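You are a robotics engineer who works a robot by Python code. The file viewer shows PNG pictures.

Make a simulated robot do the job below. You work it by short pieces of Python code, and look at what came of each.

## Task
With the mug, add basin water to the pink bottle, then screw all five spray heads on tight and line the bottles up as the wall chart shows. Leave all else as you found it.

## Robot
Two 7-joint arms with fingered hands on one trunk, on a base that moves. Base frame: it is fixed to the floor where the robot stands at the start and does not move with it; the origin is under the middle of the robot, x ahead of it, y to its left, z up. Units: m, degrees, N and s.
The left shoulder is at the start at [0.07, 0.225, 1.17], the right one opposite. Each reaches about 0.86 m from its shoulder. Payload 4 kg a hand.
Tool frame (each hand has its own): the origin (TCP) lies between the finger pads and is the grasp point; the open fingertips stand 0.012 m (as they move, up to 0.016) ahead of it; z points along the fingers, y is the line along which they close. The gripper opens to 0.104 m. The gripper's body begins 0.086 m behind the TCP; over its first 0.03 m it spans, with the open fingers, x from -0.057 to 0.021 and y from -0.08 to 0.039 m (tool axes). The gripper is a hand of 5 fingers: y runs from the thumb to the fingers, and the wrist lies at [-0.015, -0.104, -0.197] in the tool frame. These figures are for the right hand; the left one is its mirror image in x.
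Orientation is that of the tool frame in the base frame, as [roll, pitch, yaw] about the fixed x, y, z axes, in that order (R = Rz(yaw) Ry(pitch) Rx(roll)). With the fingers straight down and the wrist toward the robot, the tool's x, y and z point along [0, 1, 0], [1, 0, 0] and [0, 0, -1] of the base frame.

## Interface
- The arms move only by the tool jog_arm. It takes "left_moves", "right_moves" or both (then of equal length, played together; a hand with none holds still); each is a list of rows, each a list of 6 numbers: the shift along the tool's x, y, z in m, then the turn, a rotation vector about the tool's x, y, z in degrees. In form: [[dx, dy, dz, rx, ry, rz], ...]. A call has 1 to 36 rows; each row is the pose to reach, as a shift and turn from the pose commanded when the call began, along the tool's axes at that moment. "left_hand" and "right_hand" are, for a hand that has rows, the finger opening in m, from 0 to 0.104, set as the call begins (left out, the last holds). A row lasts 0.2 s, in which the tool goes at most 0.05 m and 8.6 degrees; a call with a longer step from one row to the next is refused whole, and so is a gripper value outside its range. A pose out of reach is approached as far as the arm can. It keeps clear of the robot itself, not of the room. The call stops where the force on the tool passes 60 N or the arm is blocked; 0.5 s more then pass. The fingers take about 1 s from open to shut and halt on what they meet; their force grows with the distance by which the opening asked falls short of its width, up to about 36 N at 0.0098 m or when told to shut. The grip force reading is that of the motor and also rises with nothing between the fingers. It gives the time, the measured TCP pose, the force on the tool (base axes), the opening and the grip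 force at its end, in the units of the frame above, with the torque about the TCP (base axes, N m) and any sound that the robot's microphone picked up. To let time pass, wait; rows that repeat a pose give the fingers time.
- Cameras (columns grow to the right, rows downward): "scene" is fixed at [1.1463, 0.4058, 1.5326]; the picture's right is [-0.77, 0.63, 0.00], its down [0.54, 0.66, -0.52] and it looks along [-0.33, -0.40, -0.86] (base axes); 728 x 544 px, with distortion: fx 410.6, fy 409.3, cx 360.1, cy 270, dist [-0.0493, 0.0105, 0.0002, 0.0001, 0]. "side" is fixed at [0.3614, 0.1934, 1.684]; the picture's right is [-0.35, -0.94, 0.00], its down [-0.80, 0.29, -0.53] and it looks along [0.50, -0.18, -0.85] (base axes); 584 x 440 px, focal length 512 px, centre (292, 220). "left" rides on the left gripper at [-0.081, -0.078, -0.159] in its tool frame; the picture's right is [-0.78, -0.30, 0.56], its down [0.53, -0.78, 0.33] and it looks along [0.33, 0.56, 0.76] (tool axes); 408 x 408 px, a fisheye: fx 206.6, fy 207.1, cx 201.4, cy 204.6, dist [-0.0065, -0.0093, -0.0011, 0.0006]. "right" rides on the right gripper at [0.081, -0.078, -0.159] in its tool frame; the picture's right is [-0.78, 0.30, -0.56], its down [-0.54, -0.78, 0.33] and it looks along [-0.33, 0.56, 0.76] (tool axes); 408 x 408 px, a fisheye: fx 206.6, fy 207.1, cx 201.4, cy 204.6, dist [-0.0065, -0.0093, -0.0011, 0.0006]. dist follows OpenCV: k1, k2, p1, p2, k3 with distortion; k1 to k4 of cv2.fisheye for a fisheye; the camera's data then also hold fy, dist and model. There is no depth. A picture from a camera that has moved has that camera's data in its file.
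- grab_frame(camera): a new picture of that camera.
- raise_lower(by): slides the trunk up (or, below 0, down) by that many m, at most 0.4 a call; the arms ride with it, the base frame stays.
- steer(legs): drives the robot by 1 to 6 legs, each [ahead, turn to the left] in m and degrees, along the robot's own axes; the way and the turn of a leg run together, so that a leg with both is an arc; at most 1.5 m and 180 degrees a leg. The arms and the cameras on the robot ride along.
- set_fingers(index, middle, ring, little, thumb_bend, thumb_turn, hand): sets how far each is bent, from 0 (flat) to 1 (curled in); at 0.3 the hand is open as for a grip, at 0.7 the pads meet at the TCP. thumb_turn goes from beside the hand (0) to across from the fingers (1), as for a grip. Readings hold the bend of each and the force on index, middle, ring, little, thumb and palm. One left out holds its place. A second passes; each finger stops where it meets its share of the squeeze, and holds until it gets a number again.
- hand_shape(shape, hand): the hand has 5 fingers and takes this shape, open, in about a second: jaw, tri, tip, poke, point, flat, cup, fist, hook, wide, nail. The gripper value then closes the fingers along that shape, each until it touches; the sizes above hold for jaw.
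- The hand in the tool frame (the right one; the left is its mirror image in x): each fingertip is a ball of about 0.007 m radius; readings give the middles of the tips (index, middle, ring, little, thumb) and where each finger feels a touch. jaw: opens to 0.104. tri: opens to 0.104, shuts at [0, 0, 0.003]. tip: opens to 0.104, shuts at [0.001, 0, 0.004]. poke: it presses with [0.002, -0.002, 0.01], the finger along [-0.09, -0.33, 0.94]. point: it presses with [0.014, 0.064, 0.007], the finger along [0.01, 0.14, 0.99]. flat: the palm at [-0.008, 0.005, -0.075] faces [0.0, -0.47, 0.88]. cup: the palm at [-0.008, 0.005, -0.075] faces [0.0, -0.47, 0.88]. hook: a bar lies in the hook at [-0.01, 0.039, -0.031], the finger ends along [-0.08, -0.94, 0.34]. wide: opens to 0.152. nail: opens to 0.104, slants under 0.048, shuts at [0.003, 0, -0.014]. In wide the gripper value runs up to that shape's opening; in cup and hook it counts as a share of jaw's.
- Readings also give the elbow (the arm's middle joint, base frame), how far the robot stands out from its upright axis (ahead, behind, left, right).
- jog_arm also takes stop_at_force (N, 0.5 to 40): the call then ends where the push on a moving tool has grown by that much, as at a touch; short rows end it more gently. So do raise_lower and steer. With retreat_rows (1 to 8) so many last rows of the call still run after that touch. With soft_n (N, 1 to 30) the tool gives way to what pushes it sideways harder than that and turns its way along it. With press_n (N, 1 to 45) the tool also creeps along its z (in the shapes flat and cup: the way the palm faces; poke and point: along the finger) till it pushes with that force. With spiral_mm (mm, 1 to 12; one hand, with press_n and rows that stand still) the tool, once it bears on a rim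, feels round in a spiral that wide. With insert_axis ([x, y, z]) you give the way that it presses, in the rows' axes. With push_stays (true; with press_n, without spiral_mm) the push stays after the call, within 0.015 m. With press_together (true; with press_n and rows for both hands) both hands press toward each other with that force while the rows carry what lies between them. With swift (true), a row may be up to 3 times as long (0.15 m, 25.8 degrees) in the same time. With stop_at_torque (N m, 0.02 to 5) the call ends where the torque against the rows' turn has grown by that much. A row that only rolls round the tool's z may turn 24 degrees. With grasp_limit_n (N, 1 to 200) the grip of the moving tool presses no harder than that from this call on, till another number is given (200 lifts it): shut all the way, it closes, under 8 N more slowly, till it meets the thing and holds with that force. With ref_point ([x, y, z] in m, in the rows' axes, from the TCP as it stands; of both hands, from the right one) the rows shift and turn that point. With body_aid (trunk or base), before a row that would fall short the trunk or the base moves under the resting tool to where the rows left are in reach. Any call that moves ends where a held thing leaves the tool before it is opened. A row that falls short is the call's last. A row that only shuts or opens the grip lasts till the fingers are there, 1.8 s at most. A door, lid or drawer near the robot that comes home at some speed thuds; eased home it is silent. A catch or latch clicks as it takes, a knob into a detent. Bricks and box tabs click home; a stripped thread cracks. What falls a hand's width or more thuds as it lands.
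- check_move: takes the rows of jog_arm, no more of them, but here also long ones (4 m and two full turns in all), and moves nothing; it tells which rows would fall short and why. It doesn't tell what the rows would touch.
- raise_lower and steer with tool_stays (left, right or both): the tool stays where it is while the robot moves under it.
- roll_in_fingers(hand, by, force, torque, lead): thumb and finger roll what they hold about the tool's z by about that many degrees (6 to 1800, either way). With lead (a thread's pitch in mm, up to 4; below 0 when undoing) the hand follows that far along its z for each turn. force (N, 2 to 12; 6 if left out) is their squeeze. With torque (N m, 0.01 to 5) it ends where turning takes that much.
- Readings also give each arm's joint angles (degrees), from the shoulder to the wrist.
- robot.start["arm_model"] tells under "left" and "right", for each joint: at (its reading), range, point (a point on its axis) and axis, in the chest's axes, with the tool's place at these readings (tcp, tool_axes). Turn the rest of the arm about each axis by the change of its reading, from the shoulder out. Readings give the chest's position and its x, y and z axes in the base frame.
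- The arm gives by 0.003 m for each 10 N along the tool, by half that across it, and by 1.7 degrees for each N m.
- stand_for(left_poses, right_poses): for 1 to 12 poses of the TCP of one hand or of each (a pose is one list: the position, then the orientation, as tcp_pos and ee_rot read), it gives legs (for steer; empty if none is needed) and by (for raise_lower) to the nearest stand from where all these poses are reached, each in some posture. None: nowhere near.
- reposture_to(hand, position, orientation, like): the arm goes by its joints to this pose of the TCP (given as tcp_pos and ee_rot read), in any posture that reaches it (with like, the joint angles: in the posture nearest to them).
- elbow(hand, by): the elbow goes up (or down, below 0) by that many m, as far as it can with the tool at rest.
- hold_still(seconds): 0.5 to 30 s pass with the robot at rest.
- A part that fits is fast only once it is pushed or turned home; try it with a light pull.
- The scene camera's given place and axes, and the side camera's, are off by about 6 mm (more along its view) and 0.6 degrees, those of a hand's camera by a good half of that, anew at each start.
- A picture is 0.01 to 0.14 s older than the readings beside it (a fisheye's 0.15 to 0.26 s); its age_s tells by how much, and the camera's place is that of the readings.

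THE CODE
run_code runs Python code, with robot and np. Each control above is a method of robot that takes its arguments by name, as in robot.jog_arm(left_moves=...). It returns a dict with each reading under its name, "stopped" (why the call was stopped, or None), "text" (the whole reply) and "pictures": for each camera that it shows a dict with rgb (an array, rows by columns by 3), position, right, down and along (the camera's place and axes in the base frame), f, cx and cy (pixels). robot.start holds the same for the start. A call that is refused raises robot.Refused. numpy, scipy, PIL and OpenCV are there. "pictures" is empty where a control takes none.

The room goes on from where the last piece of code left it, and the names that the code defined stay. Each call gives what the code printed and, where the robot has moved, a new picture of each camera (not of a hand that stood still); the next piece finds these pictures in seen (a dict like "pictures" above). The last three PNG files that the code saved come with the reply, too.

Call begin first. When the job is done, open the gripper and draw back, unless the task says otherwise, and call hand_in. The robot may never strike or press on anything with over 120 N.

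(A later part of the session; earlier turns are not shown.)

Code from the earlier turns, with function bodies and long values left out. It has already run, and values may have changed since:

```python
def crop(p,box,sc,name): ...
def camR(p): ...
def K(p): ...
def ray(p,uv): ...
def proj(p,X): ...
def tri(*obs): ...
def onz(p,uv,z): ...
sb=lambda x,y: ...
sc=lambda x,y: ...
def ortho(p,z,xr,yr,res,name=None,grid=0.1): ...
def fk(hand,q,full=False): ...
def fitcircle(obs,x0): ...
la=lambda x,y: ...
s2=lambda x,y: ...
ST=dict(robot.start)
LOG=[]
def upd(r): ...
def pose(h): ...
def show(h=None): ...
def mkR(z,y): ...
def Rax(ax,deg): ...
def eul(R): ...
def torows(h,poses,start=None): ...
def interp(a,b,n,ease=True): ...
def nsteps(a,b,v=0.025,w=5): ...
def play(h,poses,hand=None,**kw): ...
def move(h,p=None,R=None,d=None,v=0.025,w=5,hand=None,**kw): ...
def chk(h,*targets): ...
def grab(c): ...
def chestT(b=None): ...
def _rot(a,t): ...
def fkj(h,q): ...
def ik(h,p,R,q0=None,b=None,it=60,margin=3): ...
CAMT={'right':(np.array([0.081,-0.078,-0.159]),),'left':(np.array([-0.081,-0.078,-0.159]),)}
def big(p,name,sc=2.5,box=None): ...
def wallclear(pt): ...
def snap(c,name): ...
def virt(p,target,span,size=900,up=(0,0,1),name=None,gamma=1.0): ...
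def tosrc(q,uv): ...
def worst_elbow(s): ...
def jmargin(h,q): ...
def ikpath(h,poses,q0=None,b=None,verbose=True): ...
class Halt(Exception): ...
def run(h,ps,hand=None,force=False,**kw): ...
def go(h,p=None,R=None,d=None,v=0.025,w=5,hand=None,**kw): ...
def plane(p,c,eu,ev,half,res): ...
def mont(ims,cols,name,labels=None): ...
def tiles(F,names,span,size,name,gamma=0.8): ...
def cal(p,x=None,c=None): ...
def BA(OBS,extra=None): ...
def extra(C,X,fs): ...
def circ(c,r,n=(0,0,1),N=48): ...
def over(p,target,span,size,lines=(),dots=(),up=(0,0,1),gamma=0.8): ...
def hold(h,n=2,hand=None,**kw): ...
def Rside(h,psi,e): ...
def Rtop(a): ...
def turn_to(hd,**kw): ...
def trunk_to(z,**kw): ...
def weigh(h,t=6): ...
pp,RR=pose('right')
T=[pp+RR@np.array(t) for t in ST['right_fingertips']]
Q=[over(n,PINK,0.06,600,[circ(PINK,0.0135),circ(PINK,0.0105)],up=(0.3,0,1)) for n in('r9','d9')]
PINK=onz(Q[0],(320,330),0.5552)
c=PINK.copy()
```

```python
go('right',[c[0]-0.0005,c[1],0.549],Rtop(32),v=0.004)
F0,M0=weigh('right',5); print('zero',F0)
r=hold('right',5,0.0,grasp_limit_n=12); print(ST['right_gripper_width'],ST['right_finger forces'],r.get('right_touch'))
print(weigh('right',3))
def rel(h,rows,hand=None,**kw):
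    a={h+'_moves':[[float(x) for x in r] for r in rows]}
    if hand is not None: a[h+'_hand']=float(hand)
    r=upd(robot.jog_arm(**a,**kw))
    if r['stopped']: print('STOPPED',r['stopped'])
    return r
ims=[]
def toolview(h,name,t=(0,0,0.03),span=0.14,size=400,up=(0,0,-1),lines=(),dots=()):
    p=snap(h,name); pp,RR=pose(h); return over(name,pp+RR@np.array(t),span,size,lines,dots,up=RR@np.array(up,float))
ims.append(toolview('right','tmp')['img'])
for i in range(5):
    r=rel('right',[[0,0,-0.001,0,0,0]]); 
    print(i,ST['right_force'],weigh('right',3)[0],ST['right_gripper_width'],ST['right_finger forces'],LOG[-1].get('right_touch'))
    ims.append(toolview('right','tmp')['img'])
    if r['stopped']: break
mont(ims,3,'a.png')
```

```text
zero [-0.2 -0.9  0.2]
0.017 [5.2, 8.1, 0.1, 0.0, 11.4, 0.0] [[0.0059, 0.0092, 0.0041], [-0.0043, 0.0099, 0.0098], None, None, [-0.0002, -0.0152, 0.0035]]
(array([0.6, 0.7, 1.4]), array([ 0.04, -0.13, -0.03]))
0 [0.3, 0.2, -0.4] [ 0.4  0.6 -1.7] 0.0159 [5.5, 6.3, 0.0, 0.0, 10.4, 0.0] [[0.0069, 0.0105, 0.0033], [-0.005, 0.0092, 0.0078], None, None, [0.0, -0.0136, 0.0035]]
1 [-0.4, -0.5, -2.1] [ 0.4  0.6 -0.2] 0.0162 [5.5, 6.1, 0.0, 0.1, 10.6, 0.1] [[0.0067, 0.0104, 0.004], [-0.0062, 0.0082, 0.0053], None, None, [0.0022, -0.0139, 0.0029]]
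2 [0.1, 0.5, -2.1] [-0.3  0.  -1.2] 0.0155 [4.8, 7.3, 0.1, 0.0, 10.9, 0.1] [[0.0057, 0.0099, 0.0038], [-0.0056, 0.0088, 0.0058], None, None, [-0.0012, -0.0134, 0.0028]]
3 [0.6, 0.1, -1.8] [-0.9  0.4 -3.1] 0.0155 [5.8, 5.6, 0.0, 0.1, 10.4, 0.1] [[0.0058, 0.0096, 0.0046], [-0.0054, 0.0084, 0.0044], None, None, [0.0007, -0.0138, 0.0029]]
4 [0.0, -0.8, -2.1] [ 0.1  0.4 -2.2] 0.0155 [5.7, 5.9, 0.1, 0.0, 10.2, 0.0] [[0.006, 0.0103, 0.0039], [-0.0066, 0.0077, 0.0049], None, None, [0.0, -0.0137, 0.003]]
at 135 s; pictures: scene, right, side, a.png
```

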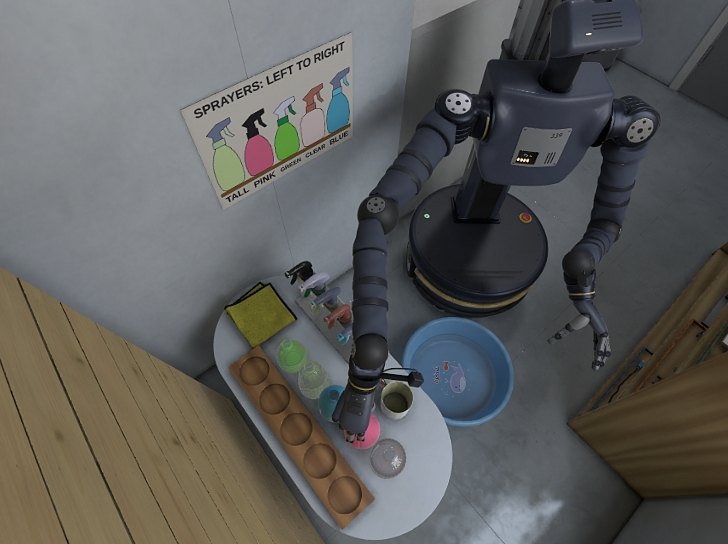

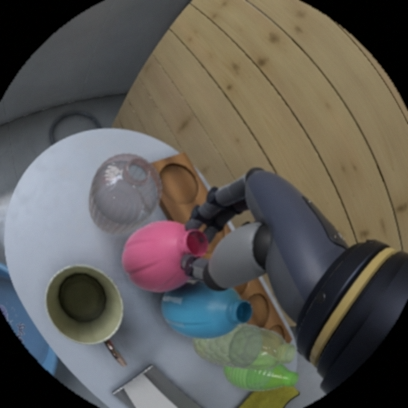

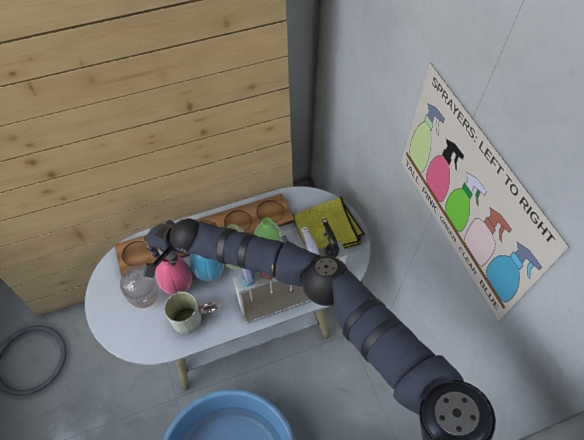

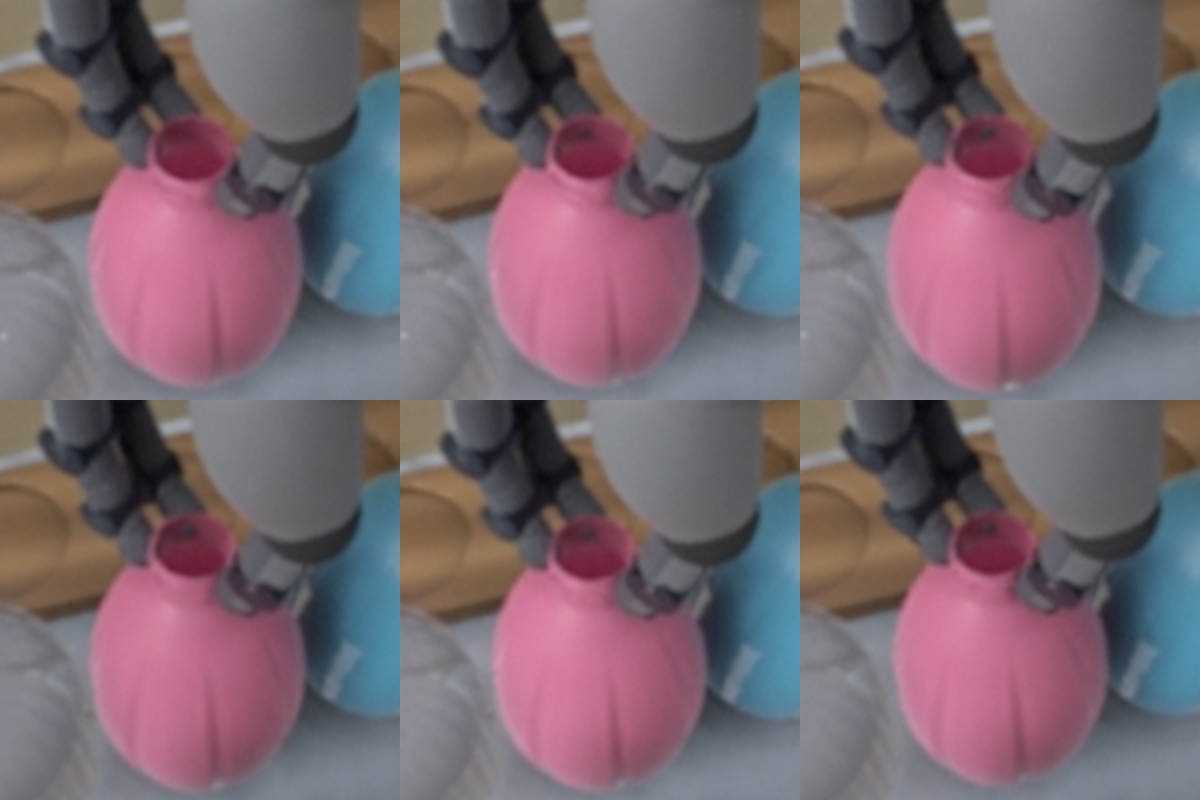

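```python
def wavg(h,n=12,t=0.6):
    F=[];M=[]
    for i in range(n):
        f,m=weigh(h,t);F.append(f);M.append(m)
    F=np.array(F);M=np.array(M); return F.mean(0),F.std(0)/np.sqrt(n),M.mean(0)
ims=[toolview('right','tmp')['img']]
rel('right',[[0,0,-0.001,0,0,0],[0,0,-0.002,0,0,0],[0,0,-0.003,0,0,0]])
ims.append(toolview('right','tmp')['img'])
print(wavg('right',30)); print('left',np.mean([l['left_force'] for l in LOG[-30:]],0),np.std([l['left_force'] for l in LOG[-30:]],0))
print(np.array([l['right_force'][2] for l in LOG[-30:]]))
ims.append(toolview('right','tmp')['img']); show('right')
mont(ims,3,'a.png'); print(LOG[-2]['text'])
```

```text
(array([-0.1133,  0.0633, -2.3733]), array([0.0844, 0.0989, 0.0812]), array([ 0.006 , -0.0133,  0.001 ]))
left [-0.0567  0.0867 -0.1067] [0.4801 0.5638 0.4305]
[-2.3 -2.5 -1.9 -2.4 -2.2 -1.8 -2.8 -3.5 -2.4 -2.1 -2.4 -2.1 -1.5 -2.8 -2.3 -2.8 -2.6 -2.2 -1.8 -2.5 -3.2 -2.7 -3.  -2.6 -2.4 -2.4 -2.  -1.8 -2.5 -1.7]
right pos [1.0234, 0.2813, 0.555] rot [-180.0, -0.3, 122.0] F [-0.5, 0.2, -1.7] M [0.01, 0.0, 0.01] w 0.0155 gf 12.2 
   q [76.3, 38.0, -78.4, 39.0, 66.9, -48.7, 24.2] elbow [0.7288, -0.0086, 0.7908] ff [7.7, 5.9, 0.0, 0.0, 11.1, 0.0]
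t 153.3 base [0.2021, 0.004, 49.5] chest [0.1996, -0.0003, 0.8517] out [0.797, 0.27, 0.352, 0.514] stopped None
t: 153.3
left_tcp_pos: [0.5117, 0.4934, 0.5598]
left_ee_rot: [-179.8, 49.9, -164.9]
left_force: [0.5, 0.2, -0.2]
left_mean force: [0.05, -0.23, -0.05]
left_moment: [-0.02, 0.02, 0.0]
left_gripper_width: 0.1037
left_finger_force: 0.1
left_shape: jaw
left_bend: [0.3, 0.3, 0.3, 0.3, 0.3, 0.97]
left_finger forces: [0.1, 0.1, 0.0, 0.0, 0.0, 0.0]
left_fingertips: [[-0.0062, 0.0582, 0.0034], [0.0107, 0.0597, 0.0034], [0.0282, 0.0599, 0.0005], [0.0435, 0.0573, -0.0191], [-0.0003, -0.0594, 0.0017]]
left_joint angles: [17.6, 12.1, -37.4, 112.9, -22.9, -79.1, 110.6]
left_elbow: [0.1027, 0.3217, 0.5446]
right_tcp_pos: [1.0234, 0.2813, 0.555]
right_ee_rot: [-180.0, -0.3, 122.0]
right_force: [-0.5, 0.2, -1.7]
right_mean force: [0.28, -0.08, -2.58]
right_moment: [0.01, 0.0, 0.01]
right_gripper_width: 0.0155
right_finger_force: 12.2
right_shape: tri
right_bend: [0.65, 0.67, 1.0, 1.0, 0.61, 1.0]
right_finger forces: [7.7, 5.9, 0.0, 0.0, 11.1, 0.0]
right_fingertips: [[0.0089, 0.0136, 0.0042], [-0.0094, 0.0127, 0.0046], [-0.025, -0.0039, -0.0652], [-0.0366, -0.0053, -0.0701], [-0.0003, -0.0191, 0.0034]]
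right_touch: [[0.0063, 0.0106, 0.0033], [-0.0072, 0.0077, 0.0039], -, -, [0.0003, -0.0132, 0.003]]
right_joint angles: [76.3, 38.0, -78.4, 39.0, 66.9, -48.7, 24.2]
right_elbow: [0.7288, -0.0086, 0.7908]
trunk travel left (down, up): [-0.346, 0.594]
robot x, y, heading: [0.2021, 0.004, 49.5]
stands out: [0.797, 0.27, 0.352, 0.514]
chest position: [0.1996, -0.0003, 0.8517]
chest axes: [[0.6463, 0.7631, -0.0005], [-0.7631, 0.6463, 0.0004], [0.0006, 0.0002, 1.0]]
stops so far: 3
at 153 s; pictures: scene, side, a.png
```

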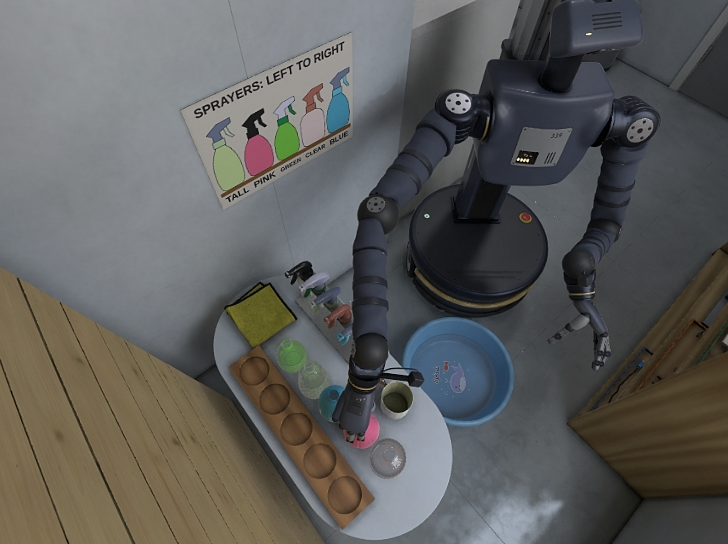

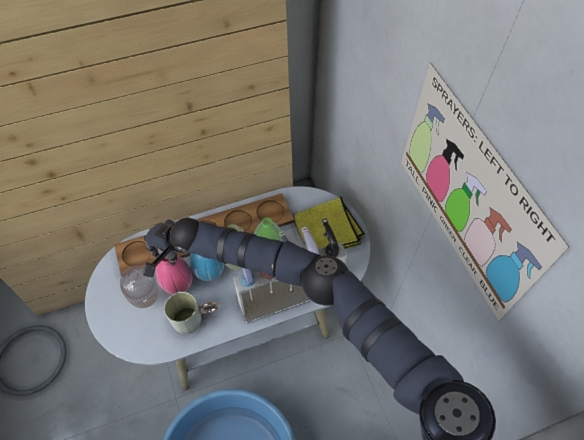

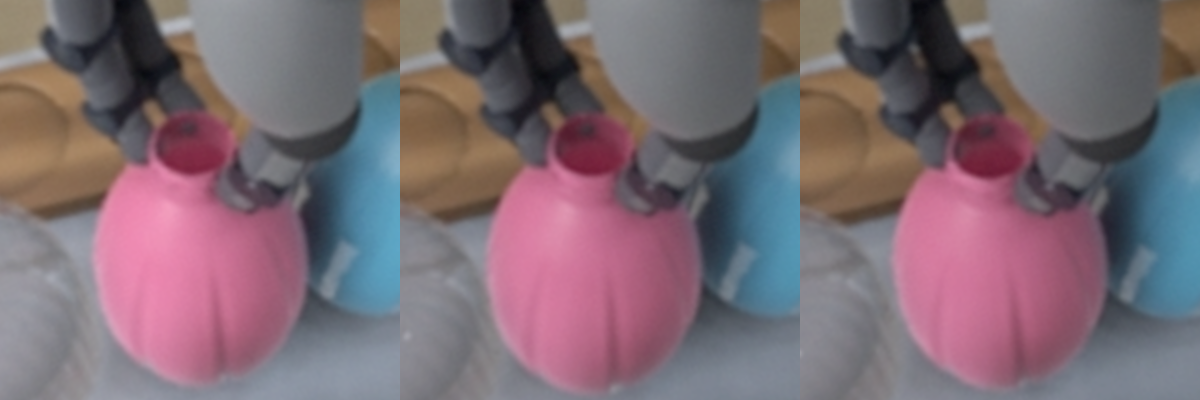

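```python
def weigh(h,t=6):
    r=upd(robot.hold_still(seconds=t)); return np.array(r[h+'_mean force'])
WPINK0=weigh('right',15); print('pink',WPINK0)
for i in range(10):
    rel('right',[[0,0,0.001,0,0,0]]); f=weigh('right',1.5); print(i,f,ST['right_tcp_pos'])
    if f[2]>-0.5: break
hold('right',3,0.045); print('zero',weigh('right',10))
go('right',d=[0,0,0.03],v=0.008); snap('right','r9')
go('right',d=[0,0,0.05],v=0.015)
Q=[over('r9',PINK,0.06,600,[circ(PINK,0.0135),circ(PINK,0.0105)],up=(0.3,0,1))]
mont([q['img'] for q in Q],1,'a.png')
```

```text
pink [ 0.02  0.06 -2.4 ]
0 [ 0.    0.08 -2.43] [1.0227, 0.282, 0.5537]
1 [ 0.25 -0.16 -2.54] [1.023, 0.282, 0.5532]
2 [ 0.24  0.06 -2.28] [1.024, 0.2819, 0.553]
3 [-0.03 -0.1  -2.51] [1.024, 0.2819, 0.553]
4 [-0.13  0.09 -1.35] [1.0242, 0.2816, 0.552]
5 [-0.5  -0.04 -0.32] [1.0243, 0.2816, 0.5518]
zero [-0.03 -0.01  0.04]
at 194 s; pictures: scene, right, side, a.png
```

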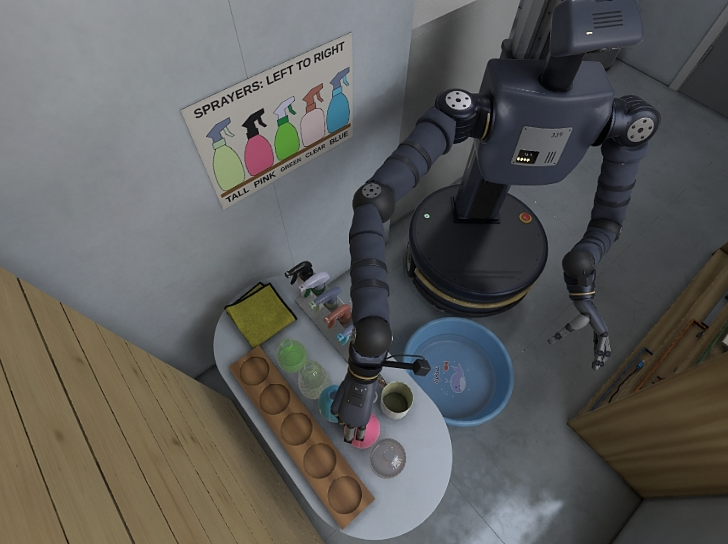

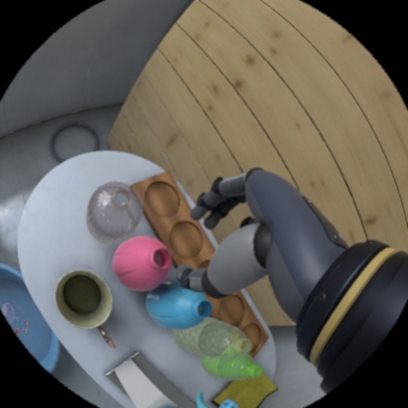

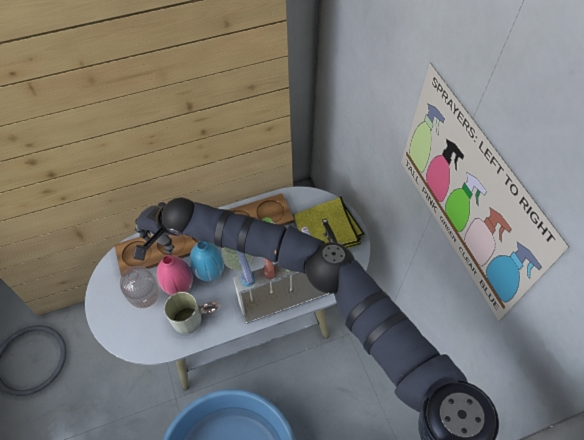

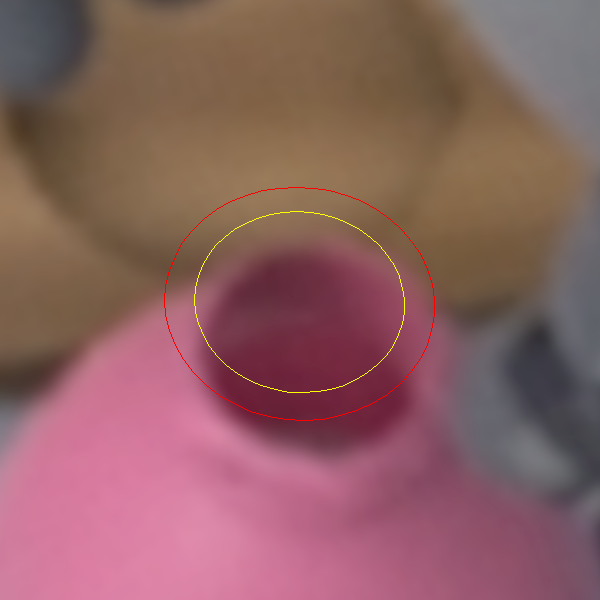

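```python
PINK=onz(Q[0],(308,348),0.5552); print(PINK)
def chain(h,keys,v=0.025,w=5,start=None):
    a=start or pose(h); ps=[]
    for p,R in keys:
        b=(np.array(p,float),R); ps+=interp(a,b,nsteps(a,b,v,w)); a=b
    return ps
def preview(h,keys,step=4,b=None,q0=None,start=None):
    ps=chain(h,keys,start=start); sol=ikpath(h,ps,q0=q0,b=b,verbose=False)
    for i in list(range(0,len(ps),step))+[len(ps)-1]:
        s=sol[i]; print(np.round(ps[i][0],3),'err %.4f'%s['err'],np.round(s['q']),'el',np.round(s['elbow'],3),'wr',np.round(s['wrist'],3),'worst %.3f jm %d'%(s['wc'],s['jm']))
    return sol
keys=[([0.92,0.28,0.68],Rtop(20)),([0.72,0.30,0.70],Rside('right',80,15))]
sol=preview('right',keys)
ikpath('left',[pose('left')]);
```

```text
[1.018  0.2826 0.5552]
[1.008 0.283 0.639] err 0.0000 [ 84.  43. -80.  51.  64. -59.  32.] el [ 0.741 -0.034  0.829] wr [0.925 0.216 0.836] worst 0.286 jm 48
[0.92 0.28 0.68] err 0.0000 [ 88.  49. -82.  78.  55. -77.  61.] el [ 0.746 -0.068  0.847] wr [0.827 0.23  0.877] worst 0.250 jm 38
[0.88  0.284 0.684] err 0.0000 [ 83.  57. -79.  94.  51. -72.  81.] el [ 0.746 -0.114  0.835] wr [0.785 0.193 0.865] worst 0.205 jm 43
[0.82 0.29 0.69] err 0.0000 [ 74.  65. -76. 114.  35. -65. 115.] el [ 0.737 -0.161  0.815] wr [0.715 0.148 0.827] worst 0.159 jm 30
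[0.76  0.296 0.696] err 0.0000 [ 62.  65. -74. 127.   7. -69. 151.] el [ 0.73  -0.17   0.783] wr [0.637 0.126 0.775] worst 0.148 jm 16
[0.72 0.3  0.7 ] err 0.0000 [ 53.  59. -75. 132. -12. -78. 169.] el [ 0.724 -0.15   0.746] wr [0.583 0.127 0.737] worst 0.160 jm 3
[0.72 0.3  0.7 ] err 0.0000 [ 53.  59. -75. 132. -12. -78. 169.] el [ 0.724 -0.15   0.746] wr [0.583 0.127 0.737] worst 0.160 jm 3
[0.511 0.493 0.56 ] err 0.0000 [ 17.  12. -37. 113. -23. -79. 111.] el [0.102 0.322 0.548] wr [0.383 0.351 0.676] worst 0.144 jm 31
at 194 s; pictures: none, as the robot has not moved
```

```python
def swivel(h,s):
    a=s['wrist']-s['sh']; a=a/np.linalg.norm(a); u=np.array([0,0,-1.]); u=u-a*(a@u); u/=np.linalg.norm(u); v=np.cross(a,u)*(1 if h=='right' else -1)
    e=s['elbow']-s['sh']; return np.degrees(np.arctan2(e@v,e@u))
def ik_sw(h,p,R,phi,q0=None,b=None):
    s=ik(h,p,R,q0,b,margin=-60)
    for _ in range(80):
        d=phi-swivel(h,s)
        if abs(d)<0.7: break
        pp,RR,pts,ax=fkj(h,s['q']); J=np.vstack([np.cross(ax,pp-pts).T,0.2*ax.T]); n=np.linalg.svd(J)[2][-1]
        s2=ik(h,p,R,s['q']+n*1.0,b,margin=-60); g=swivel(h,s2)-swivel(h,s)
        if abs(g)<1e-3: break
        s=ik(h,p,R,s['q']+n*np.clip(d/g,-10,10),b,margin=-60)
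    s['wc']=worst_elbow(s); s['jm']=jmargin(h,s['q']); return s
def sweep(h,p,R,b=None,phis=(0,20,40,60,80),q0=None):
    q0=q0 or [40,10,-10,80,0,-50,40]
    for ph in phis:
        s=ik_sw(h,p,R,ph,q0,b); q0=s['q']; print('  sw',ph,'err %.4f'%s['err'],np.round(s['q']),'el',np.round(s['elbow'],3),'wr',np.round(s['wrist'],3),'jm %d'%s['jm'])
print(swivel('right',ik('right',*pose('right'))),swivel('left',ik('left',*pose('left'))))
for psi in(50,75):
    print('S grasp',psi); sweep('right',[0.90,0.30,0.465],Rside('right',psi,15),b=(0.2,0,35,0.75))
    print('pour',psi); sweep('right',[0.62,0.24,0.28],Rside('right',psi,15),b=(0.2,0,20,0.68))
print('left pour'); 
for e in(55,100): sweep('left',[0.62,0.30,0.39],Rside('left',-70,e),b=(0.2,0,20,0.68))
```

```text
-81.56621299886145 -22.49617787241396
S grasp 50
  sw 0 err 0.0000 [ 26.  -7. -13.  73. -60. -44. 141.] el [ 0.495 -0.017  0.465] wr [0.695 0.218 0.502] jm 16
  sw 20 err 0.0000 [ 25. -18.   3.  73. -69. -32. 133.] el [0.453 0.026 0.474] wr [0.695 0.218 0.502] jm 4
  sw 40 err 0.0000 [ 28. -29.  20.  73. -78. -21. 125.] el [0.422 0.071 0.501] wr [0.695 0.218 0.502] jm -6
  sw 60 err 0.0000 [ 35. -39.  41.  73. -87.  -9. 119.] el [0.406 0.112 0.542] wr [0.695 0.218 0.502] jm -16
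  sw 80 err 0.0001 [  44.  -45.   58.   73. -233.   -1.  253.] el [0.405 0.138 0.579] wr [0.695 0.218 0.502] jm -81
pour 50
  sw 0 err 0.0000 [  2.  -4. -58.  83. 102.  66. -11.] el [ 0.352 -0.144  0.353] wr [0.415 0.158 0.317] jm 19
  sw 20 err 0.0000 [ -8. -12. -44.  83.  88.  53. -13.] el [ 0.288 -0.122  0.361] wr [0.415 0.158 0.317] jm 11
  sw 40 err 0.0000 [-16. -22. -31.  83.  71.  39.  -9.] el [ 0.236 -0.086  0.384] wr [0.415 0.158 0.317] jm 1
  sw 60 err 0.0000 [-22. -33. -18.  83.  45.  28.   4.] el [ 0.2   -0.04   0.421] wr [0.415 0.158 0.317] jm -10
  sw 80 err 0.0000 [-25. -46.  -5.  83.   3.  22.  34.] el [0.187 0.01  0.465] wr [0.415 0.158 0.317] jm -22
S grasp 75
  sw 0 err 0.0000 [ 24.  -2.  -2.  78.  -2. -24.  82.] el [ 0.505 -0.048  0.457] wr [0.749 0.139 0.502] jm 21
  sw 20 err 0.0000 [ 25. -13.  13.  78.  11. -25.  52.] el [0.472 0.003 0.467] wr [0.749 0.139 0.502] jm 9
  sw 40 err 0.0000 [ 30. -25.  31.  78.  21. -29.  24.] el [0.449 0.056 0.495] wr [0.749 0.139 0.502] jm -1
  sw 60 err 0.0000 [ 39. -34.  51.  78.  25. -34.   1.] el [0.442 0.103 0.538] wr [0.749 0.139 0.502] jm -10
  sw 80 err 0.0000 [ 53. -39.  75.  78.  26. -39. -19.] el [0.452 0.138 0.592] wr [0.749 0.139 0.502] jm -16
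pour 75
  sw 0 err 0.0000 [ -4.   4. -45.  93. -70. -29. 154.] el [ 0.337 -0.2    0.35 ] wr [0.469 0.079 0.316] jm 18
  sw 20 err 0.0000 [-13.  -7. -31.  93. -70. -15. 140.] el [ 0.274 -0.159  0.358] wr [0.469 0.079 0.316] jm 16
  sw 40 err 0.0001 [-19. -20. -18.  93.  -4.  -3.  60.] el [ 0.227 -0.105  0.382] wr [0.469 0.079 0.317] jm 3
  sw 60 err 0.0001 [-22. -33.  -5.  93.  70. -15. -27.] el [ 0.202 -0.044  0.418] wr [0.469 0.079 0.316] jm -10
  sw 80 err 0.0000 [-21. -48.  10.  93.  70. -29. -41.] el [0.202 0.019 0.464] wr [0.469 0.079 0.317] jm -24
left pour
  sw 0 err 0.0000 [ 10.   1.   7. 120.  32. -90.  17.] el [0.256 0.269 0.358] wr [0.479 0.382 0.543] jm 23
  sw 20 err 0.0000 [ 13. -15.  18. 120.  21. -98.   1.] el [0.303 0.191 0.373] wr [0.479 0.382 0.543] jm 7
  sw 40 err 0.0001 [  21.  -31.   32.  120.    9. -103.  -16.] el [0.355 0.127 0.416] wr [0.479 0.382 0.543] jm -7
  sw 60 err 0.0000 [  35.  -43.   51.  120.   -4. -104.  -35.] el [0.407 0.086 0.481] wr [0.479 0.382 0.543] jm -20
  sw 80 err 0.0002 [  57.  -50.   78.  120.  -17. -100.  -52.] el [0.452 0.073 0.562] wr [0.479 0.382 0.543] jm -27
  sw 0 err 0.0000 [  16.   -5.  -17.  121.  -19. -103.    5.] el [0.305 0.239 0.371] wr [0.528 0.246 0.587] jm 11
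  sw 20 err 0.0000 [ 13. -22.  -7. 121. -31. -96. -12.] el [0.313 0.148 0.386] wr [0.528 0.246 0.587] jm 1
  sw 40 err 0.0000 [ 12. -39.   3. 121. -40. -85. -26.] el [0.327 0.068 0.431] wr [0.528 0.246 0.587] jm -15
  sw 60 err 0.0000 [ 16. -55.  17. 121. -47. -73. -39.] el [0.348 0.009 0.499] wr [0.528 0.246 0.587] jm -31
  sw 80 err 0.0001 [ 35. -70.  44. 121. -51. -59. -52.] el [ 0.372 -0.022  0.584] wr [0.528 0.246 0.587] jm -46
at 194 s; pictures: none, as the robot has not moved
```

```python
def swivel(h,s):
    a=s['wrist']-s['sh']; a=a/np.linalg.norm(a); u=np.array([0,0,-1.]); u=u-a*(a@u); u/=np.linalg.norm(u); v=np.cross(a,u)*(-1 if h=='right' else 1)
    e=s['elbow']-s['sh']; return np.degrees(np.arctan2(e@v,e@u))
for e in(20,35):
  for psi in(60,85):
    print('e',e,'psi',psi,'S grasp'); sweep('right',[0.90,0.30,0.465],Rside('right',psi,e),b=(0.2,0,30,0.75),phis=(10,35,60),q0=[30,10,-30,80,0,-50,90])
    print('   pour'); sweep('right',[0.63,0.25,0.36],Rside('right',psi,e),b=(0.2,0,15,0.78),phis=(10,35,60),q0=[30,10,-30,80,0,-50,90])
print('left pour'); 
for psi in(-45,-70):
  for e in(55,100): print(psi,e); sweep('left',[0.62,0.30,0.48],Rside('left',psi,e),b=(0.2,0,15,0.78),phis=(10,35,60))
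```

```text
e 20 psi 60 S grasp
  sw 10 err 0.0000 [ 30.  -2. -22.  73. -39. -41. 127.] el [ 0.521 -0.052  0.475] wr [0.714 0.187 0.518] jm 20
  sw 35 err 0.0000 [ 38.  10. -43.  73. -31. -50. 145.] el [ 0.579 -0.092  0.501] wr [0.714 0.187 0.518] jm 27
  sw 60 err 0.0000 [ 50.  18. -66.  73. -22. -57. 162.] el [ 0.632 -0.111  0.551] wr [0.714 0.187 0.518] jm 10
   pour
  sw 10 err 0.0000 [  8.  -1. -63.  81. -67. -56. 162.] el [ 0.374 -0.163  0.455] wr [0.444 0.137 0.413] jm 10
  sw 35 err 0.0000 [ 23.   4. -83.  81. -52. -71. 171.] el [ 0.455 -0.167  0.477] wr [0.444 0.137 0.413] jm 0
  sw 60 err 0.0000 [  39.    3. -103.   81.  -36.  -82.  184.] el [ 0.523 -0.144  0.52 ] wr [0.444 0.137 0.413] jm -11
e 20 psi 85 S grasp
  sw 10 err 0.0000 [ 31.   4. -13.  71.  21. -27.  66.] el [ 0.544 -0.08   0.479] wr [0.779 0.119 0.518] jm 26
  sw 35 err 0.0002 [ 37.  16. -34.  71.  11. -23.  99.] el [ 0.591 -0.128  0.504] wr [0.779 0.119 0.518] jm 39
  sw 60 err 0.0000 [ 47.  26. -58.  71.  -5. -22. 137.] el [ 0.637 -0.155  0.552] wr [0.779 0.119 0.518] jm 34
   pour
  sw 10 err 0.0001 [  4.   5. -48.  87. -45. -20. 132.] el [ 0.366 -0.204  0.452] wr [0.509 0.069 0.413] jm 28
  sw 35 err 0.0000 [ 18.  14. -69.  87. -51. -34. 158.] el [ 0.447 -0.229  0.474] wr [0.509 0.069 0.413] jm 14
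  sw 60 err 0.0000 [ 36.  16. -93.  87. -47. -47. 176.] el [ 0.526 -0.223  0.518] wr [0.509 0.069 0.413] jm -4
e 35 psi 60 S grasp
  sw 10 err 0.0000 [ 36.  -4. -21.  73. -28. -56. 109.] el [ 0.538 -0.033  0.493] wr [0.724 0.205 0.566] jm 19
  sw 35 err 0.0000 [ 43.   9. -42.  73. -17. -62. 125.] el [ 0.594 -0.074  0.52 ] wr [0.724 0.205 0.566] jm 31
  sw 60 err 0.0000 [ 55.  17. -65.  73.  -5. -65. 142.] el [ 0.644 -0.095  0.572] wr [0.724 0.205 0.566] jm 30
   pour
  sw 10 err 0.0000 [ 10.  -3. -62.  86. -50. -66. 138.] el [ 0.382 -0.147  0.459] wr [0.454 0.155 0.461] jm 19
  sw 35 err 0.0000 [ 26.   2. -80.  86. -36. -78. 152.] el [ 0.467 -0.155  0.484] wr [0.454 0.155 0.461] jm 20
  sw 60 err 0.0000 [  43.    2. -100.   86.  -21.  -86.  167.] el [ 0.537 -0.136  0.534] wr [0.454 0.155 0.461] jm 4
e 35 psi 85 S grasp
  sw 10 err 0.0000 [ 36.   2. -13.  73.   9. -44.  68.] el [ 0.557 -0.063  0.493] wr [0.781 0.14  0.566] jm 25
  sw 35 err 0.0000 [ 41.  15. -35.  73.  13. -41.  90.] el [ 0.606 -0.113  0.52 ] wr [0.781 0.14  0.566] jm 38
  sw 60 err 0.0000 [ 53.  25. -59.  73.  15. -38. 113.] el [ 0.651 -0.143  0.572] wr [0.781 0.14  0.566] jm 48
   pour
  sw 10 err 0.0000 [  6.   3. -49.  93. -25. -39. 104.] el [ 0.374 -0.189  0.453] wr [0.511 0.09  0.461] jm 26
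  sw 35 err 0.0000 [ 22.  12. -69.  93. -27. -47. 129.] el [ 0.463 -0.217  0.48 ] wr [0.511 0.09  0.461] jm 35
  sw 60 err 0.0000 [ 40.  15. -92.  93. -24. -55. 151.] el [ 0.543 -0.211  0.531] wr [0.511 0.089 0.461] jm 21
left pour
-45 55
  sw 10 err 0.0001 [ -2.   8.  -2. 132.  10. -80.  51.] el [0.206 0.284 0.453] wr [0.457 0.315 0.633] jm 12
  sw 35 err 0.0000 [  2.  31. -15. 132.  13. -75.  74.] el [0.193 0.4   0.494] wr [0.457 0.315 0.633] jm 12
  sw 60 err 0.0000 [ 14.  51. -34. 132.  15. -69.  98.] el [0.21  0.492 0.572] wr [0.457 0.315 0.633] jm 12
-45 100
  sw 10 err 0.0000 [  20.    2.  -23.  118.  -28. -115.   33.] el [0.332 0.273 0.475] wr [0.56  0.212 0.677] jm 0
  sw 35 err 0.0000 [  31.   20.  -40.  118.   -4. -121.   57.] el [0.351 0.377 0.517] wr [0.56  0.212 0.677] jm -6
  sw 60 err 0.0000 [  48.   33.  -62.  118.   21. -118.   82.] el [0.379 0.452 0.597] wr [0.56  0.212 0.677] jm -2
-70 55
  sw 10 err 0.0001 [  4.  10.   8. 123.  37. -85.  23.] el [0.235 0.303 0.458] wr [0.479 0.382 0.633] jm 20
  sw 35 err 0.0000 [  3.  31.  -4. 123.  44. -70.  40.] el [0.2   0.408 0.498] wr [0.479 0.382 0.633] jm 20
  sw 60 err 0.0000 [ 10.  52. -22. 123.  46. -54.  58.] el [0.195 0.495 0.576] wr [0.479 0.382 0.633] jm 20
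-70 100
  sw 10 err 0.0000 [  15.    5.  -18.  124.  -13. -105.   14.] el [0.303 0.286 0.467] wr [0.528 0.246 0.677] jm 9
  sw 35 err 0.0000 [  25.   25.  -33.  124.    4. -107.   37.] el [0.313 0.395 0.51 ] wr [0.528 0.246 0.677] jm 8
  sw 60 err 0.0000 [  42.   40.  -56.  124.   21. -102.   60.] el [0.337 0.476 0.593] wr [0.528 0.246 0.677] jm 13
at 194 s; pictures: none, as the robot has not moved
```

```python
keys=[([0.95,0.30,0.68],Rtop(20)),([0.85,0.34,0.68],Rside('right',110,45))]
sol=preview('right',keys)
run('right',chain('right',keys)); show('right')
for i in range(3):
    s=ik('right',*pose('right')); print('swivel',swivel('right',s),s['q'])
    if swivel('right',s)<40: break
    upd(robot.elbow(hand='right',by=-0.06))
show('right')
```

```text
[1.008 0.286 0.641] err 0.0000 [ 84.  42. -80.  50.  64. -59.  32.] el [ 0.74  -0.028  0.83 ] wr [0.925 0.221 0.838] worst 0.291 jm 47
[0.944 0.302 0.68 ] err 0.0000 [ 88.  45. -81.  68.  57. -72.  57.] el [ 0.744 -0.045  0.846] wr [0.854 0.244 0.876] worst 0.273 jm 43
[0.9  0.32 0.68] err 0.0000 [ 81.  54. -76.  82.  60. -60.  70.] el [ 0.746 -0.096  0.825] wr [0.832 0.2   0.856] worst 0.222 jm 54
[0.856 0.338 0.68 ] err 0.0000 [ 72.  60. -72.  93.  58. -43.  85.] el [ 0.74  -0.136  0.803] wr [0.807 0.167 0.816] worst 0.184 jm 51
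[0.85 0.34 0.68] err 0.0000 [ 70.  60. -71.  94.  57. -41.  88.] el [ 0.739 -0.141  0.799] wr [0.803 0.163 0.809] worst 0.179 jm 49
right pos [0.8496, 0.3396, 0.6789] rot [-179.9, -45.1, 110.0] F [0.4, 0.5, 0.1] M [0.0, -0.04, 0.0] w 0.0456 gf 0.1 
   q [69.4, 60.4, -70.0, 94.1, 56.7, -40.7, 87.7] elbow [0.7386, -0.1433, 0.7984] ff [0.1, 0.1, 0.0, 0.1, 0.0, 0.1]
t 197.4 base [0.2021, 0.004, 49.5] chest [0.1986, 0.0004, 0.8542] out [0.725, 0.27, 0.352, 0.576] stopped None
swivel 81.50125477388886 [ 69.391   60.3332 -70.0301  93.9869  56.9311 -40.6486  87.5402]
swivel 67.38900249614167 [ 54.0087  55.0028 -46.7951  94.1787  53.5424 -49.8136  79.3071]
swivel 48.34452316785459 [ 42.1793  43.8328 -24.3303  94.0545  47.2423 -60.8554  68.4175]
right pos [0.85, 0.3397, 0.679] rot [180.0, -45.1, 110.0] F [0.5, -0.3, 0.1] M [0.03, -0.02, -0.03] w 0.0456 gf 0.2 
   q [36.8, 27.1, -3.4, 94.1, 36.9, -73.4, 53.2] elbow [0.653, -0.0423, 0.6299] ff [0.0, 0.0, 0.1, 0.0, 0.1, 0.0]
t 200.8 base [0.2021, 0.004, 49.5] chest [0.1998, 0.0012, 0.8505] out [0.725, 0.27, 0.352, 0.44] stopped None
at 201 s; pictures: scene, right, side
```

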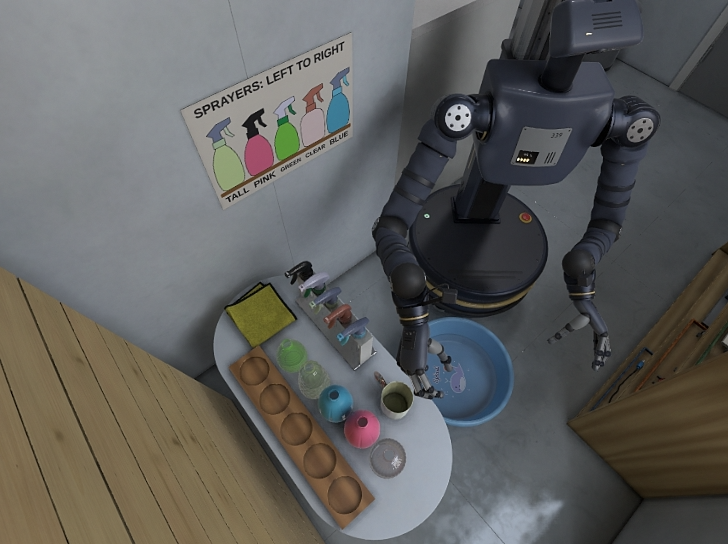

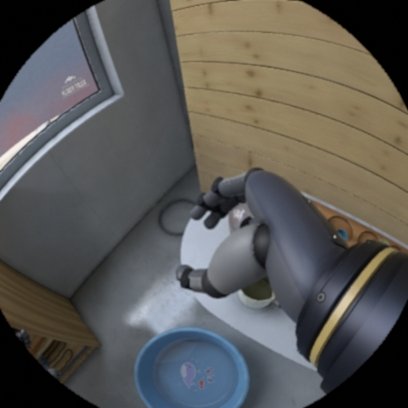

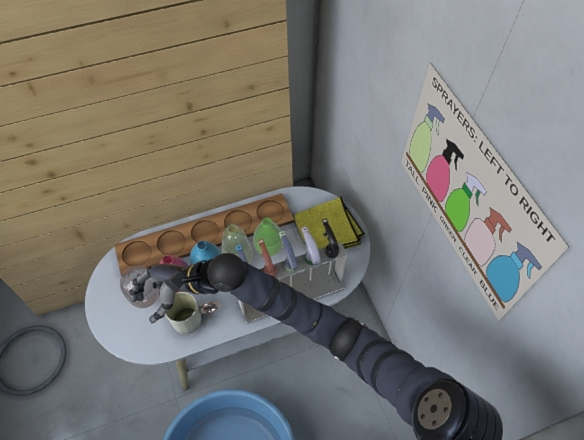

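```python
keys=[([0.64,0.27,0.72],Rside('right',100,15))]
sol=preview('right',keys)
run('right',chain('right',keys)); show('right')
def turnclear(hd):
    b=ST['chest position']; h0=ST['robot x, y, heading'][2]; out=[]
    for h in('left','right'):
        s=ik(h,*pose(h)); pp,RR=pose(h); cam=pp+RR@CAMT[h][0]
        for nm,X in(('elbow',s['elbow']),('wrist',s['wrist']),('tcp',pp),('cam',cam)):
            W=[Rax('z',a)@(X-[b[0],b[1],0])+[b[0],b[1],0] for a in np.linspace(0,hd-h0,12)]
            print(h,nm,np.round(W[-1],3),'min clear %.3f'%min(wallclear(w) for w in W))
turnclear(20)
```

```text
[0.837 0.335 0.682] err 0.0000 [ 34.  27.  -2.  98.  37. -74.  56.] el [ 0.647 -0.047  0.617] wr [0.789 0.155 0.805] worst 0.169 jm 41
[0.745 0.305 0.7  ] err 0.0000 [ 17.  21.   4. 123.  31. -72.  69.] el [ 0.579 -0.082  0.562] wr [0.689 0.105 0.784] worst 0.116 jm 21
[0.653 0.274 0.717] err 0.0040 [  1.   9.   4. 141.  20. -65.  76.] el [ 0.476 -0.105  0.526] wr [0.59  0.067 0.758] worst 0.094 jm 3
[0.64 0.27 0.72] err 0.0142 [ -1.   7.   4. 141.  22. -61.  74.] el [ 0.456 -0.106  0.523] wr [0.586 0.065 0.747] worst 0.092 jm 3
Traceback (most recent call last):
  File "code37", line 4, in <module>
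    run('right',chain('right',keys)); show('right')
    ~~~^^^^^^^^^^^^^^^^^^^^^^^^^^^^^
  File "code16", line 17, in run
    if err>0.004 and not force: raise Halt('own IK err %.4f q %s'%(err,np.round(max(sol,key=lambda s:s['err'])['q'])))
                                ^^^^^^^^^^^^^^^^^^^^^^^^^^^^^^^^^^^^^^^^^^^^^^^^^^^^^^^^^^^^^^^^^^^^^^^^^^^^^^^^^^^^^^
Halt: own IK err 0.0142 q [ -1.   7.   4. 141.  22. -61.  74.]
at 201 s; pictures: none, as the robot has not moved
```

```python
def turnclear(hd):
    b=ST['chest position']; h0=ST['robot x, y, heading'][2]; out=[]
    for h in('left','right'):
        s=ik(h,*pose(h)); pp,RR=pose(h); cam=pp+RR@CAMT[h][0]
        for nm,X in(('elbow',s['elbow']),('wrist',s['wrist']),('tcp',pp),('cam',cam)):
            W=[Rax('z',a)@(X-[b[0],b[1],0])+[b[0],b[1],0] for a in np.linspace(0,hd-h0,12)]
            print(h,nm,np.round(W[-1],3),'min clear %.3f'%min(wallclear(w) for w in W))
keys=[([0.72,0.30,0.62],Rside('right',110,40)),([0.62,0.28,0.48],Rside('right',108,30))]
sol=preview('right',keys)
run('right',chain('right',keys)); show('right')
turnclear(20)
```

```text
[0.835 0.335 0.672] err 0.0000 [ 34.  27.  -3.  98.  36. -73.  55.] el [ 0.646 -0.049  0.616] wr [0.789 0.157 0.799] worst 0.170 jm 41
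[0.735 0.305 0.627] err 0.0000 [ 14.  23.  -1. 119.  30. -71.  62.] el [ 0.576 -0.104  0.561] wr [0.692 0.119 0.744] worst 0.129 jm 25
[0.679 0.292 0.563] err 0.0000 [ -2.  17.  -2. 123.  24. -57.  62.] el [ 0.498 -0.147  0.535] wr [0.636 0.098 0.666] worst 0.109 jm 21
[0.62 0.28 0.48] err 0.0000 [-17.  11.  -5. 117.  21. -34.  58.] el [ 0.418 -0.187  0.534] wr [0.576 0.078 0.566] worst 0.089 jm 26
[0.62 0.28 0.48] err 0.0000 [-17.  11.  -5. 117.  21. -34.  58.] el [ 0.418 -0.187  0.534] wr [0.576 0.078 0.566] worst 0.089 jm 26
right pos [0.6202, 0.279, 0.4807] rot [-179.9, -60.2, 107.8] F [-0.2, -0.1, 0.2] M [-0.01, -0.02, 0.0] w 0.0456 gf 0.0 
   q [-16.2, 13.0, -6.7, 117.1, 19.6, -32.9, 61.3] elbow [0.4244, -0.1907, 0.5386] ff [0.1, 0.0, 0.0, 0.0, 0.1, 0.0]
t 203.9 base [0.2021, 0.004, 49.5] chest [0.1997, 0.0012, 0.8505] out [0.628, 0.27, 0.352, 0.357] stopped None
left elbow [0.274 0.329 0.545] min clear 0.322
left wrist [0.532 0.216 0.676] min clear 0.308
left tcp [0.713 0.276 0.56 ] min clear 0.206
left cam [0.627 0.218 0.726] min clear 0.270
right elbow [ 0.3   -0.279  0.536] min clear 0.066
right wrist [ 0.564 -0.118  0.566] min clear 0.202
right tcp [0.702 0.036 0.481] min clear 0.356
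right cam [ 0.608 -0.043  0.632] min clear 0.277
at 204 s; pictures: scene, right, side
```

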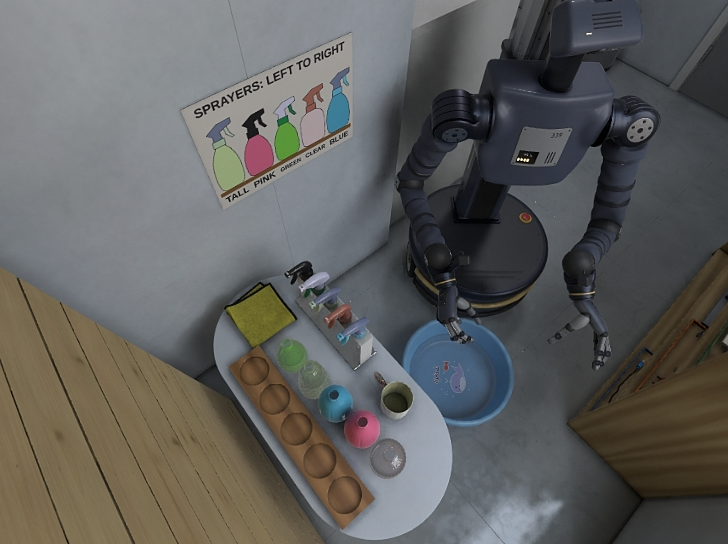

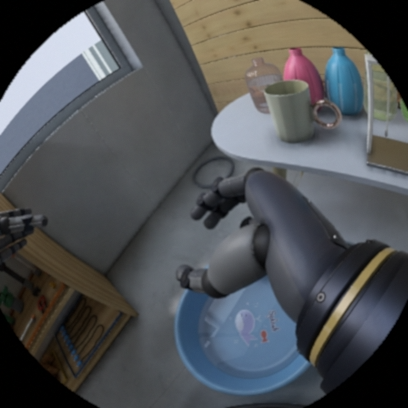

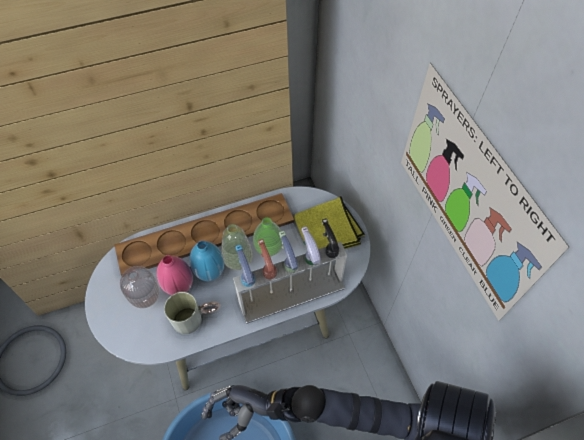

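```python
go('right',[0.63,0.28,0.47],Rside('right',98,33)); 
upd(robot.elbow(hand='right',by=-0.012)); show('right'); turnclear(20)
```

```text
right pos [0.6305, 0.2785, 0.4699] rot [179.6, -56.9, 98.6] F [0.4, 0.1, -0.3] M [0.0, -0.01, 0.0] w 0.0456 gf 0.1 
   q [-17.0, 4.7, -6.3, 117.4, 0.4, -35.8, 71.0] elbow [0.3855, -0.1652, 0.5288] ff [0.1, 0.0, 0.2, 0.1, 0.1, 0.0]
t 205.5 base [0.2021, 0.004, 49.5] chest [0.1996, 0.0012, 0.8501] out [0.628, 0.27, 0.352, 0.308] stopped None
left elbow [0.274 0.329 0.545] min clear 0.322
left wrist [0.532 0.216 0.676] min clear 0.308
left tcp [0.713 0.276 0.56 ] min clear 0.206
left cam [0.627 0.218 0.726] min clear 0.270
right elbow [ 0.278 -0.238  0.53 ] min clear 0.112
right wrist [ 0.551 -0.093  0.565] min clear 0.227
right tcp [0.711 0.03  0.47 ] min clear 0.350
right cam [ 0.607 -0.023  0.626] min clear 0.297
at 206 s; pictures: scene, right, side
```

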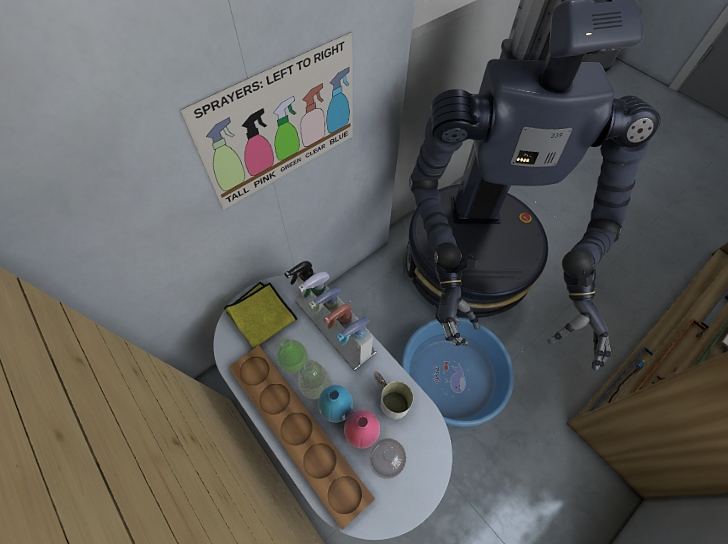

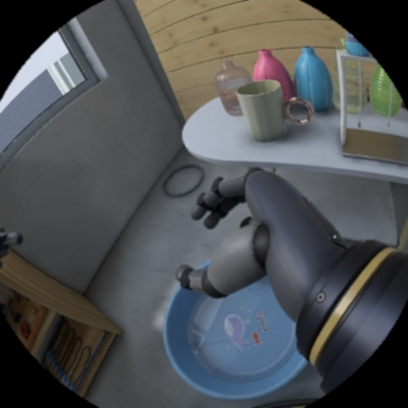

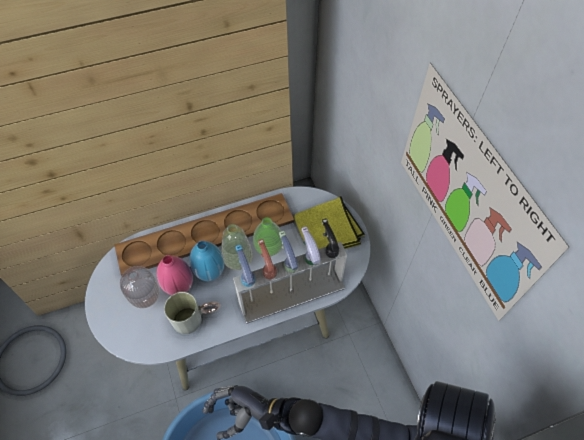

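```python
snap('right','r10')
turn_to(20)
Rm=Rside('left',-45,10); cm=np.array([0.910,0.284,0.468])
keys=[([0.76,0.40,0.63],Rm)]
preview('left',keys); run('left',chain('left',keys))
trunk_to(0.72); show()
keys=[(cm-0.11*Rm[:,2],Rm)]
preview('left',keys+[(cm+0.008*Rm[:,2],Rm)]); run('left',chain('left',keys,v=0.015)); show('left')
snap('left','l10'); snap('right','r11')
mx,my=0.910,0.284
L=[circ([mx,my,0.507],0.039),circ([mx,my,0.41],0.036),circ([0.903,0.216,0.458],0.025,(1,-0.1,0))]
Q=[over(n,[mx,my-0.02,0.46],0.18,500,L,up=(0.3,0,1)) for n in('l10','r10','r11','l3','l4','r7')]
mont([q['img'] for q in Q],3,'a.png')
```

```text
[0.717 0.286 0.565] err 0.0000 [ 17.  14. -36. 113. -20. -75. 110.] el [0.268 0.34  0.547] wr [0.529 0.233 0.675] worst 0.170 jm 30
[0.74  0.347 0.6  ] err 0.0000 [ 19.  30. -28. 109.   7. -44. 107.] el [0.235 0.422 0.581] wr [0.527 0.36  0.666] worst 0.121 jm 35
[0.76 0.4  0.63] err 0.0002 [ 33.  47. -43.  92.  40.  -8.  99.] el [0.239 0.501 0.66 ] wr [0.547 0.465 0.649] worst 0.113 jm 51
[0.76 0.4  0.63] err 0.0002 [ 33.  47. -43.  92.  40.  -8.  99.] el [0.239 0.501 0.66 ] wr [0.547 0.465 0.649] worst 0.113 jm 51
left pos [0.759, 0.4003, 0.4993] rot [180.0, 79.7, 134.9] F [-0.2, 0.0, 0.4] M [-0.01, 0.0, 0.0] w 0.1037 gf 0.1 
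   q [33.6, 46.8, -44.2, 92.1, 40.5, -8.0, 98.6] elbow [0.2385, 0.5012, 0.5316] ff [0.0, 0.0, 0.0, 0.0, 0.1, 0.0]
right pos [0.7124, 0.0346, 0.3372] rot [179.9, -56.9, 69.1] F [-0.3, -0.1, 0.2] M [-0.01, -0.01, 0.0] w 0.0456 gf 0.1 
   q [-17.0, 4.6, -6.4, 117.1, 0.3, -35.4, 71.0] elbow [0.2823, -0.2365, 0.4013] ff [0.1, 0.0, 0.1, 0.1, 0.0, 0.0]
t 212.5 base [0.1983, -0.0013, 20.6] chest [0.2003, 0.0011, 0.7215] out [0.73, 0.27, 0.537, 0.308] stopped None
[0.774 0.392 0.497] err 0.0000 [ 35.  44. -44.  90.  40.  -9.  98.] el [0.253 0.495 0.527] wr [0.561 0.458 0.517] worst 0.119 jm 53
[0.846 0.348 0.484] err 0.0000 [ 41.  30. -47.  77.  36.  -9.  95.] el [0.324 0.45  0.51 ] wr [0.633 0.414 0.504] worst 0.160 jm 52
[0.916 0.278 0.467] err 0.0000 [ 46.  13. -46.  59.  30.  -7.  93.] el [0.395 0.378 0.507] wr [0.703 0.344 0.486] worst 0.234 jm 35
[0.916 0.278 0.467] err 0.0000 [ 46.  13. -46.  59.  30.  -7.  93.] el [0.395 0.378 0.507] wr [0.703 0.344 0.486] worst 0.234 jm 35
left pos [0.8336, 0.3608, 0.4883] rot [-179.5, 80.3, 135.4] F [-0.4, 0.3, -0.2] M [-0.01, -0.02, -0.03] w 0.1037 gf 0.1 
   q [41.2, 33.2, -47.8, 78.5, 38.9, -8.4, 95.2] elbow [0.3118, 0.4588, 0.5154] ff [0.0, 0.1, 0.1, 0.0, 0.1, 0.1]
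t 214.7 base [0.1983, -0.0013, 20.6] chest [0.2003, 0.0011, 0.7215] out [0.786, 0.27, 0.474, 0.308] stopped None
at 215 s; pictures: scene, right, left, side, a.png
```

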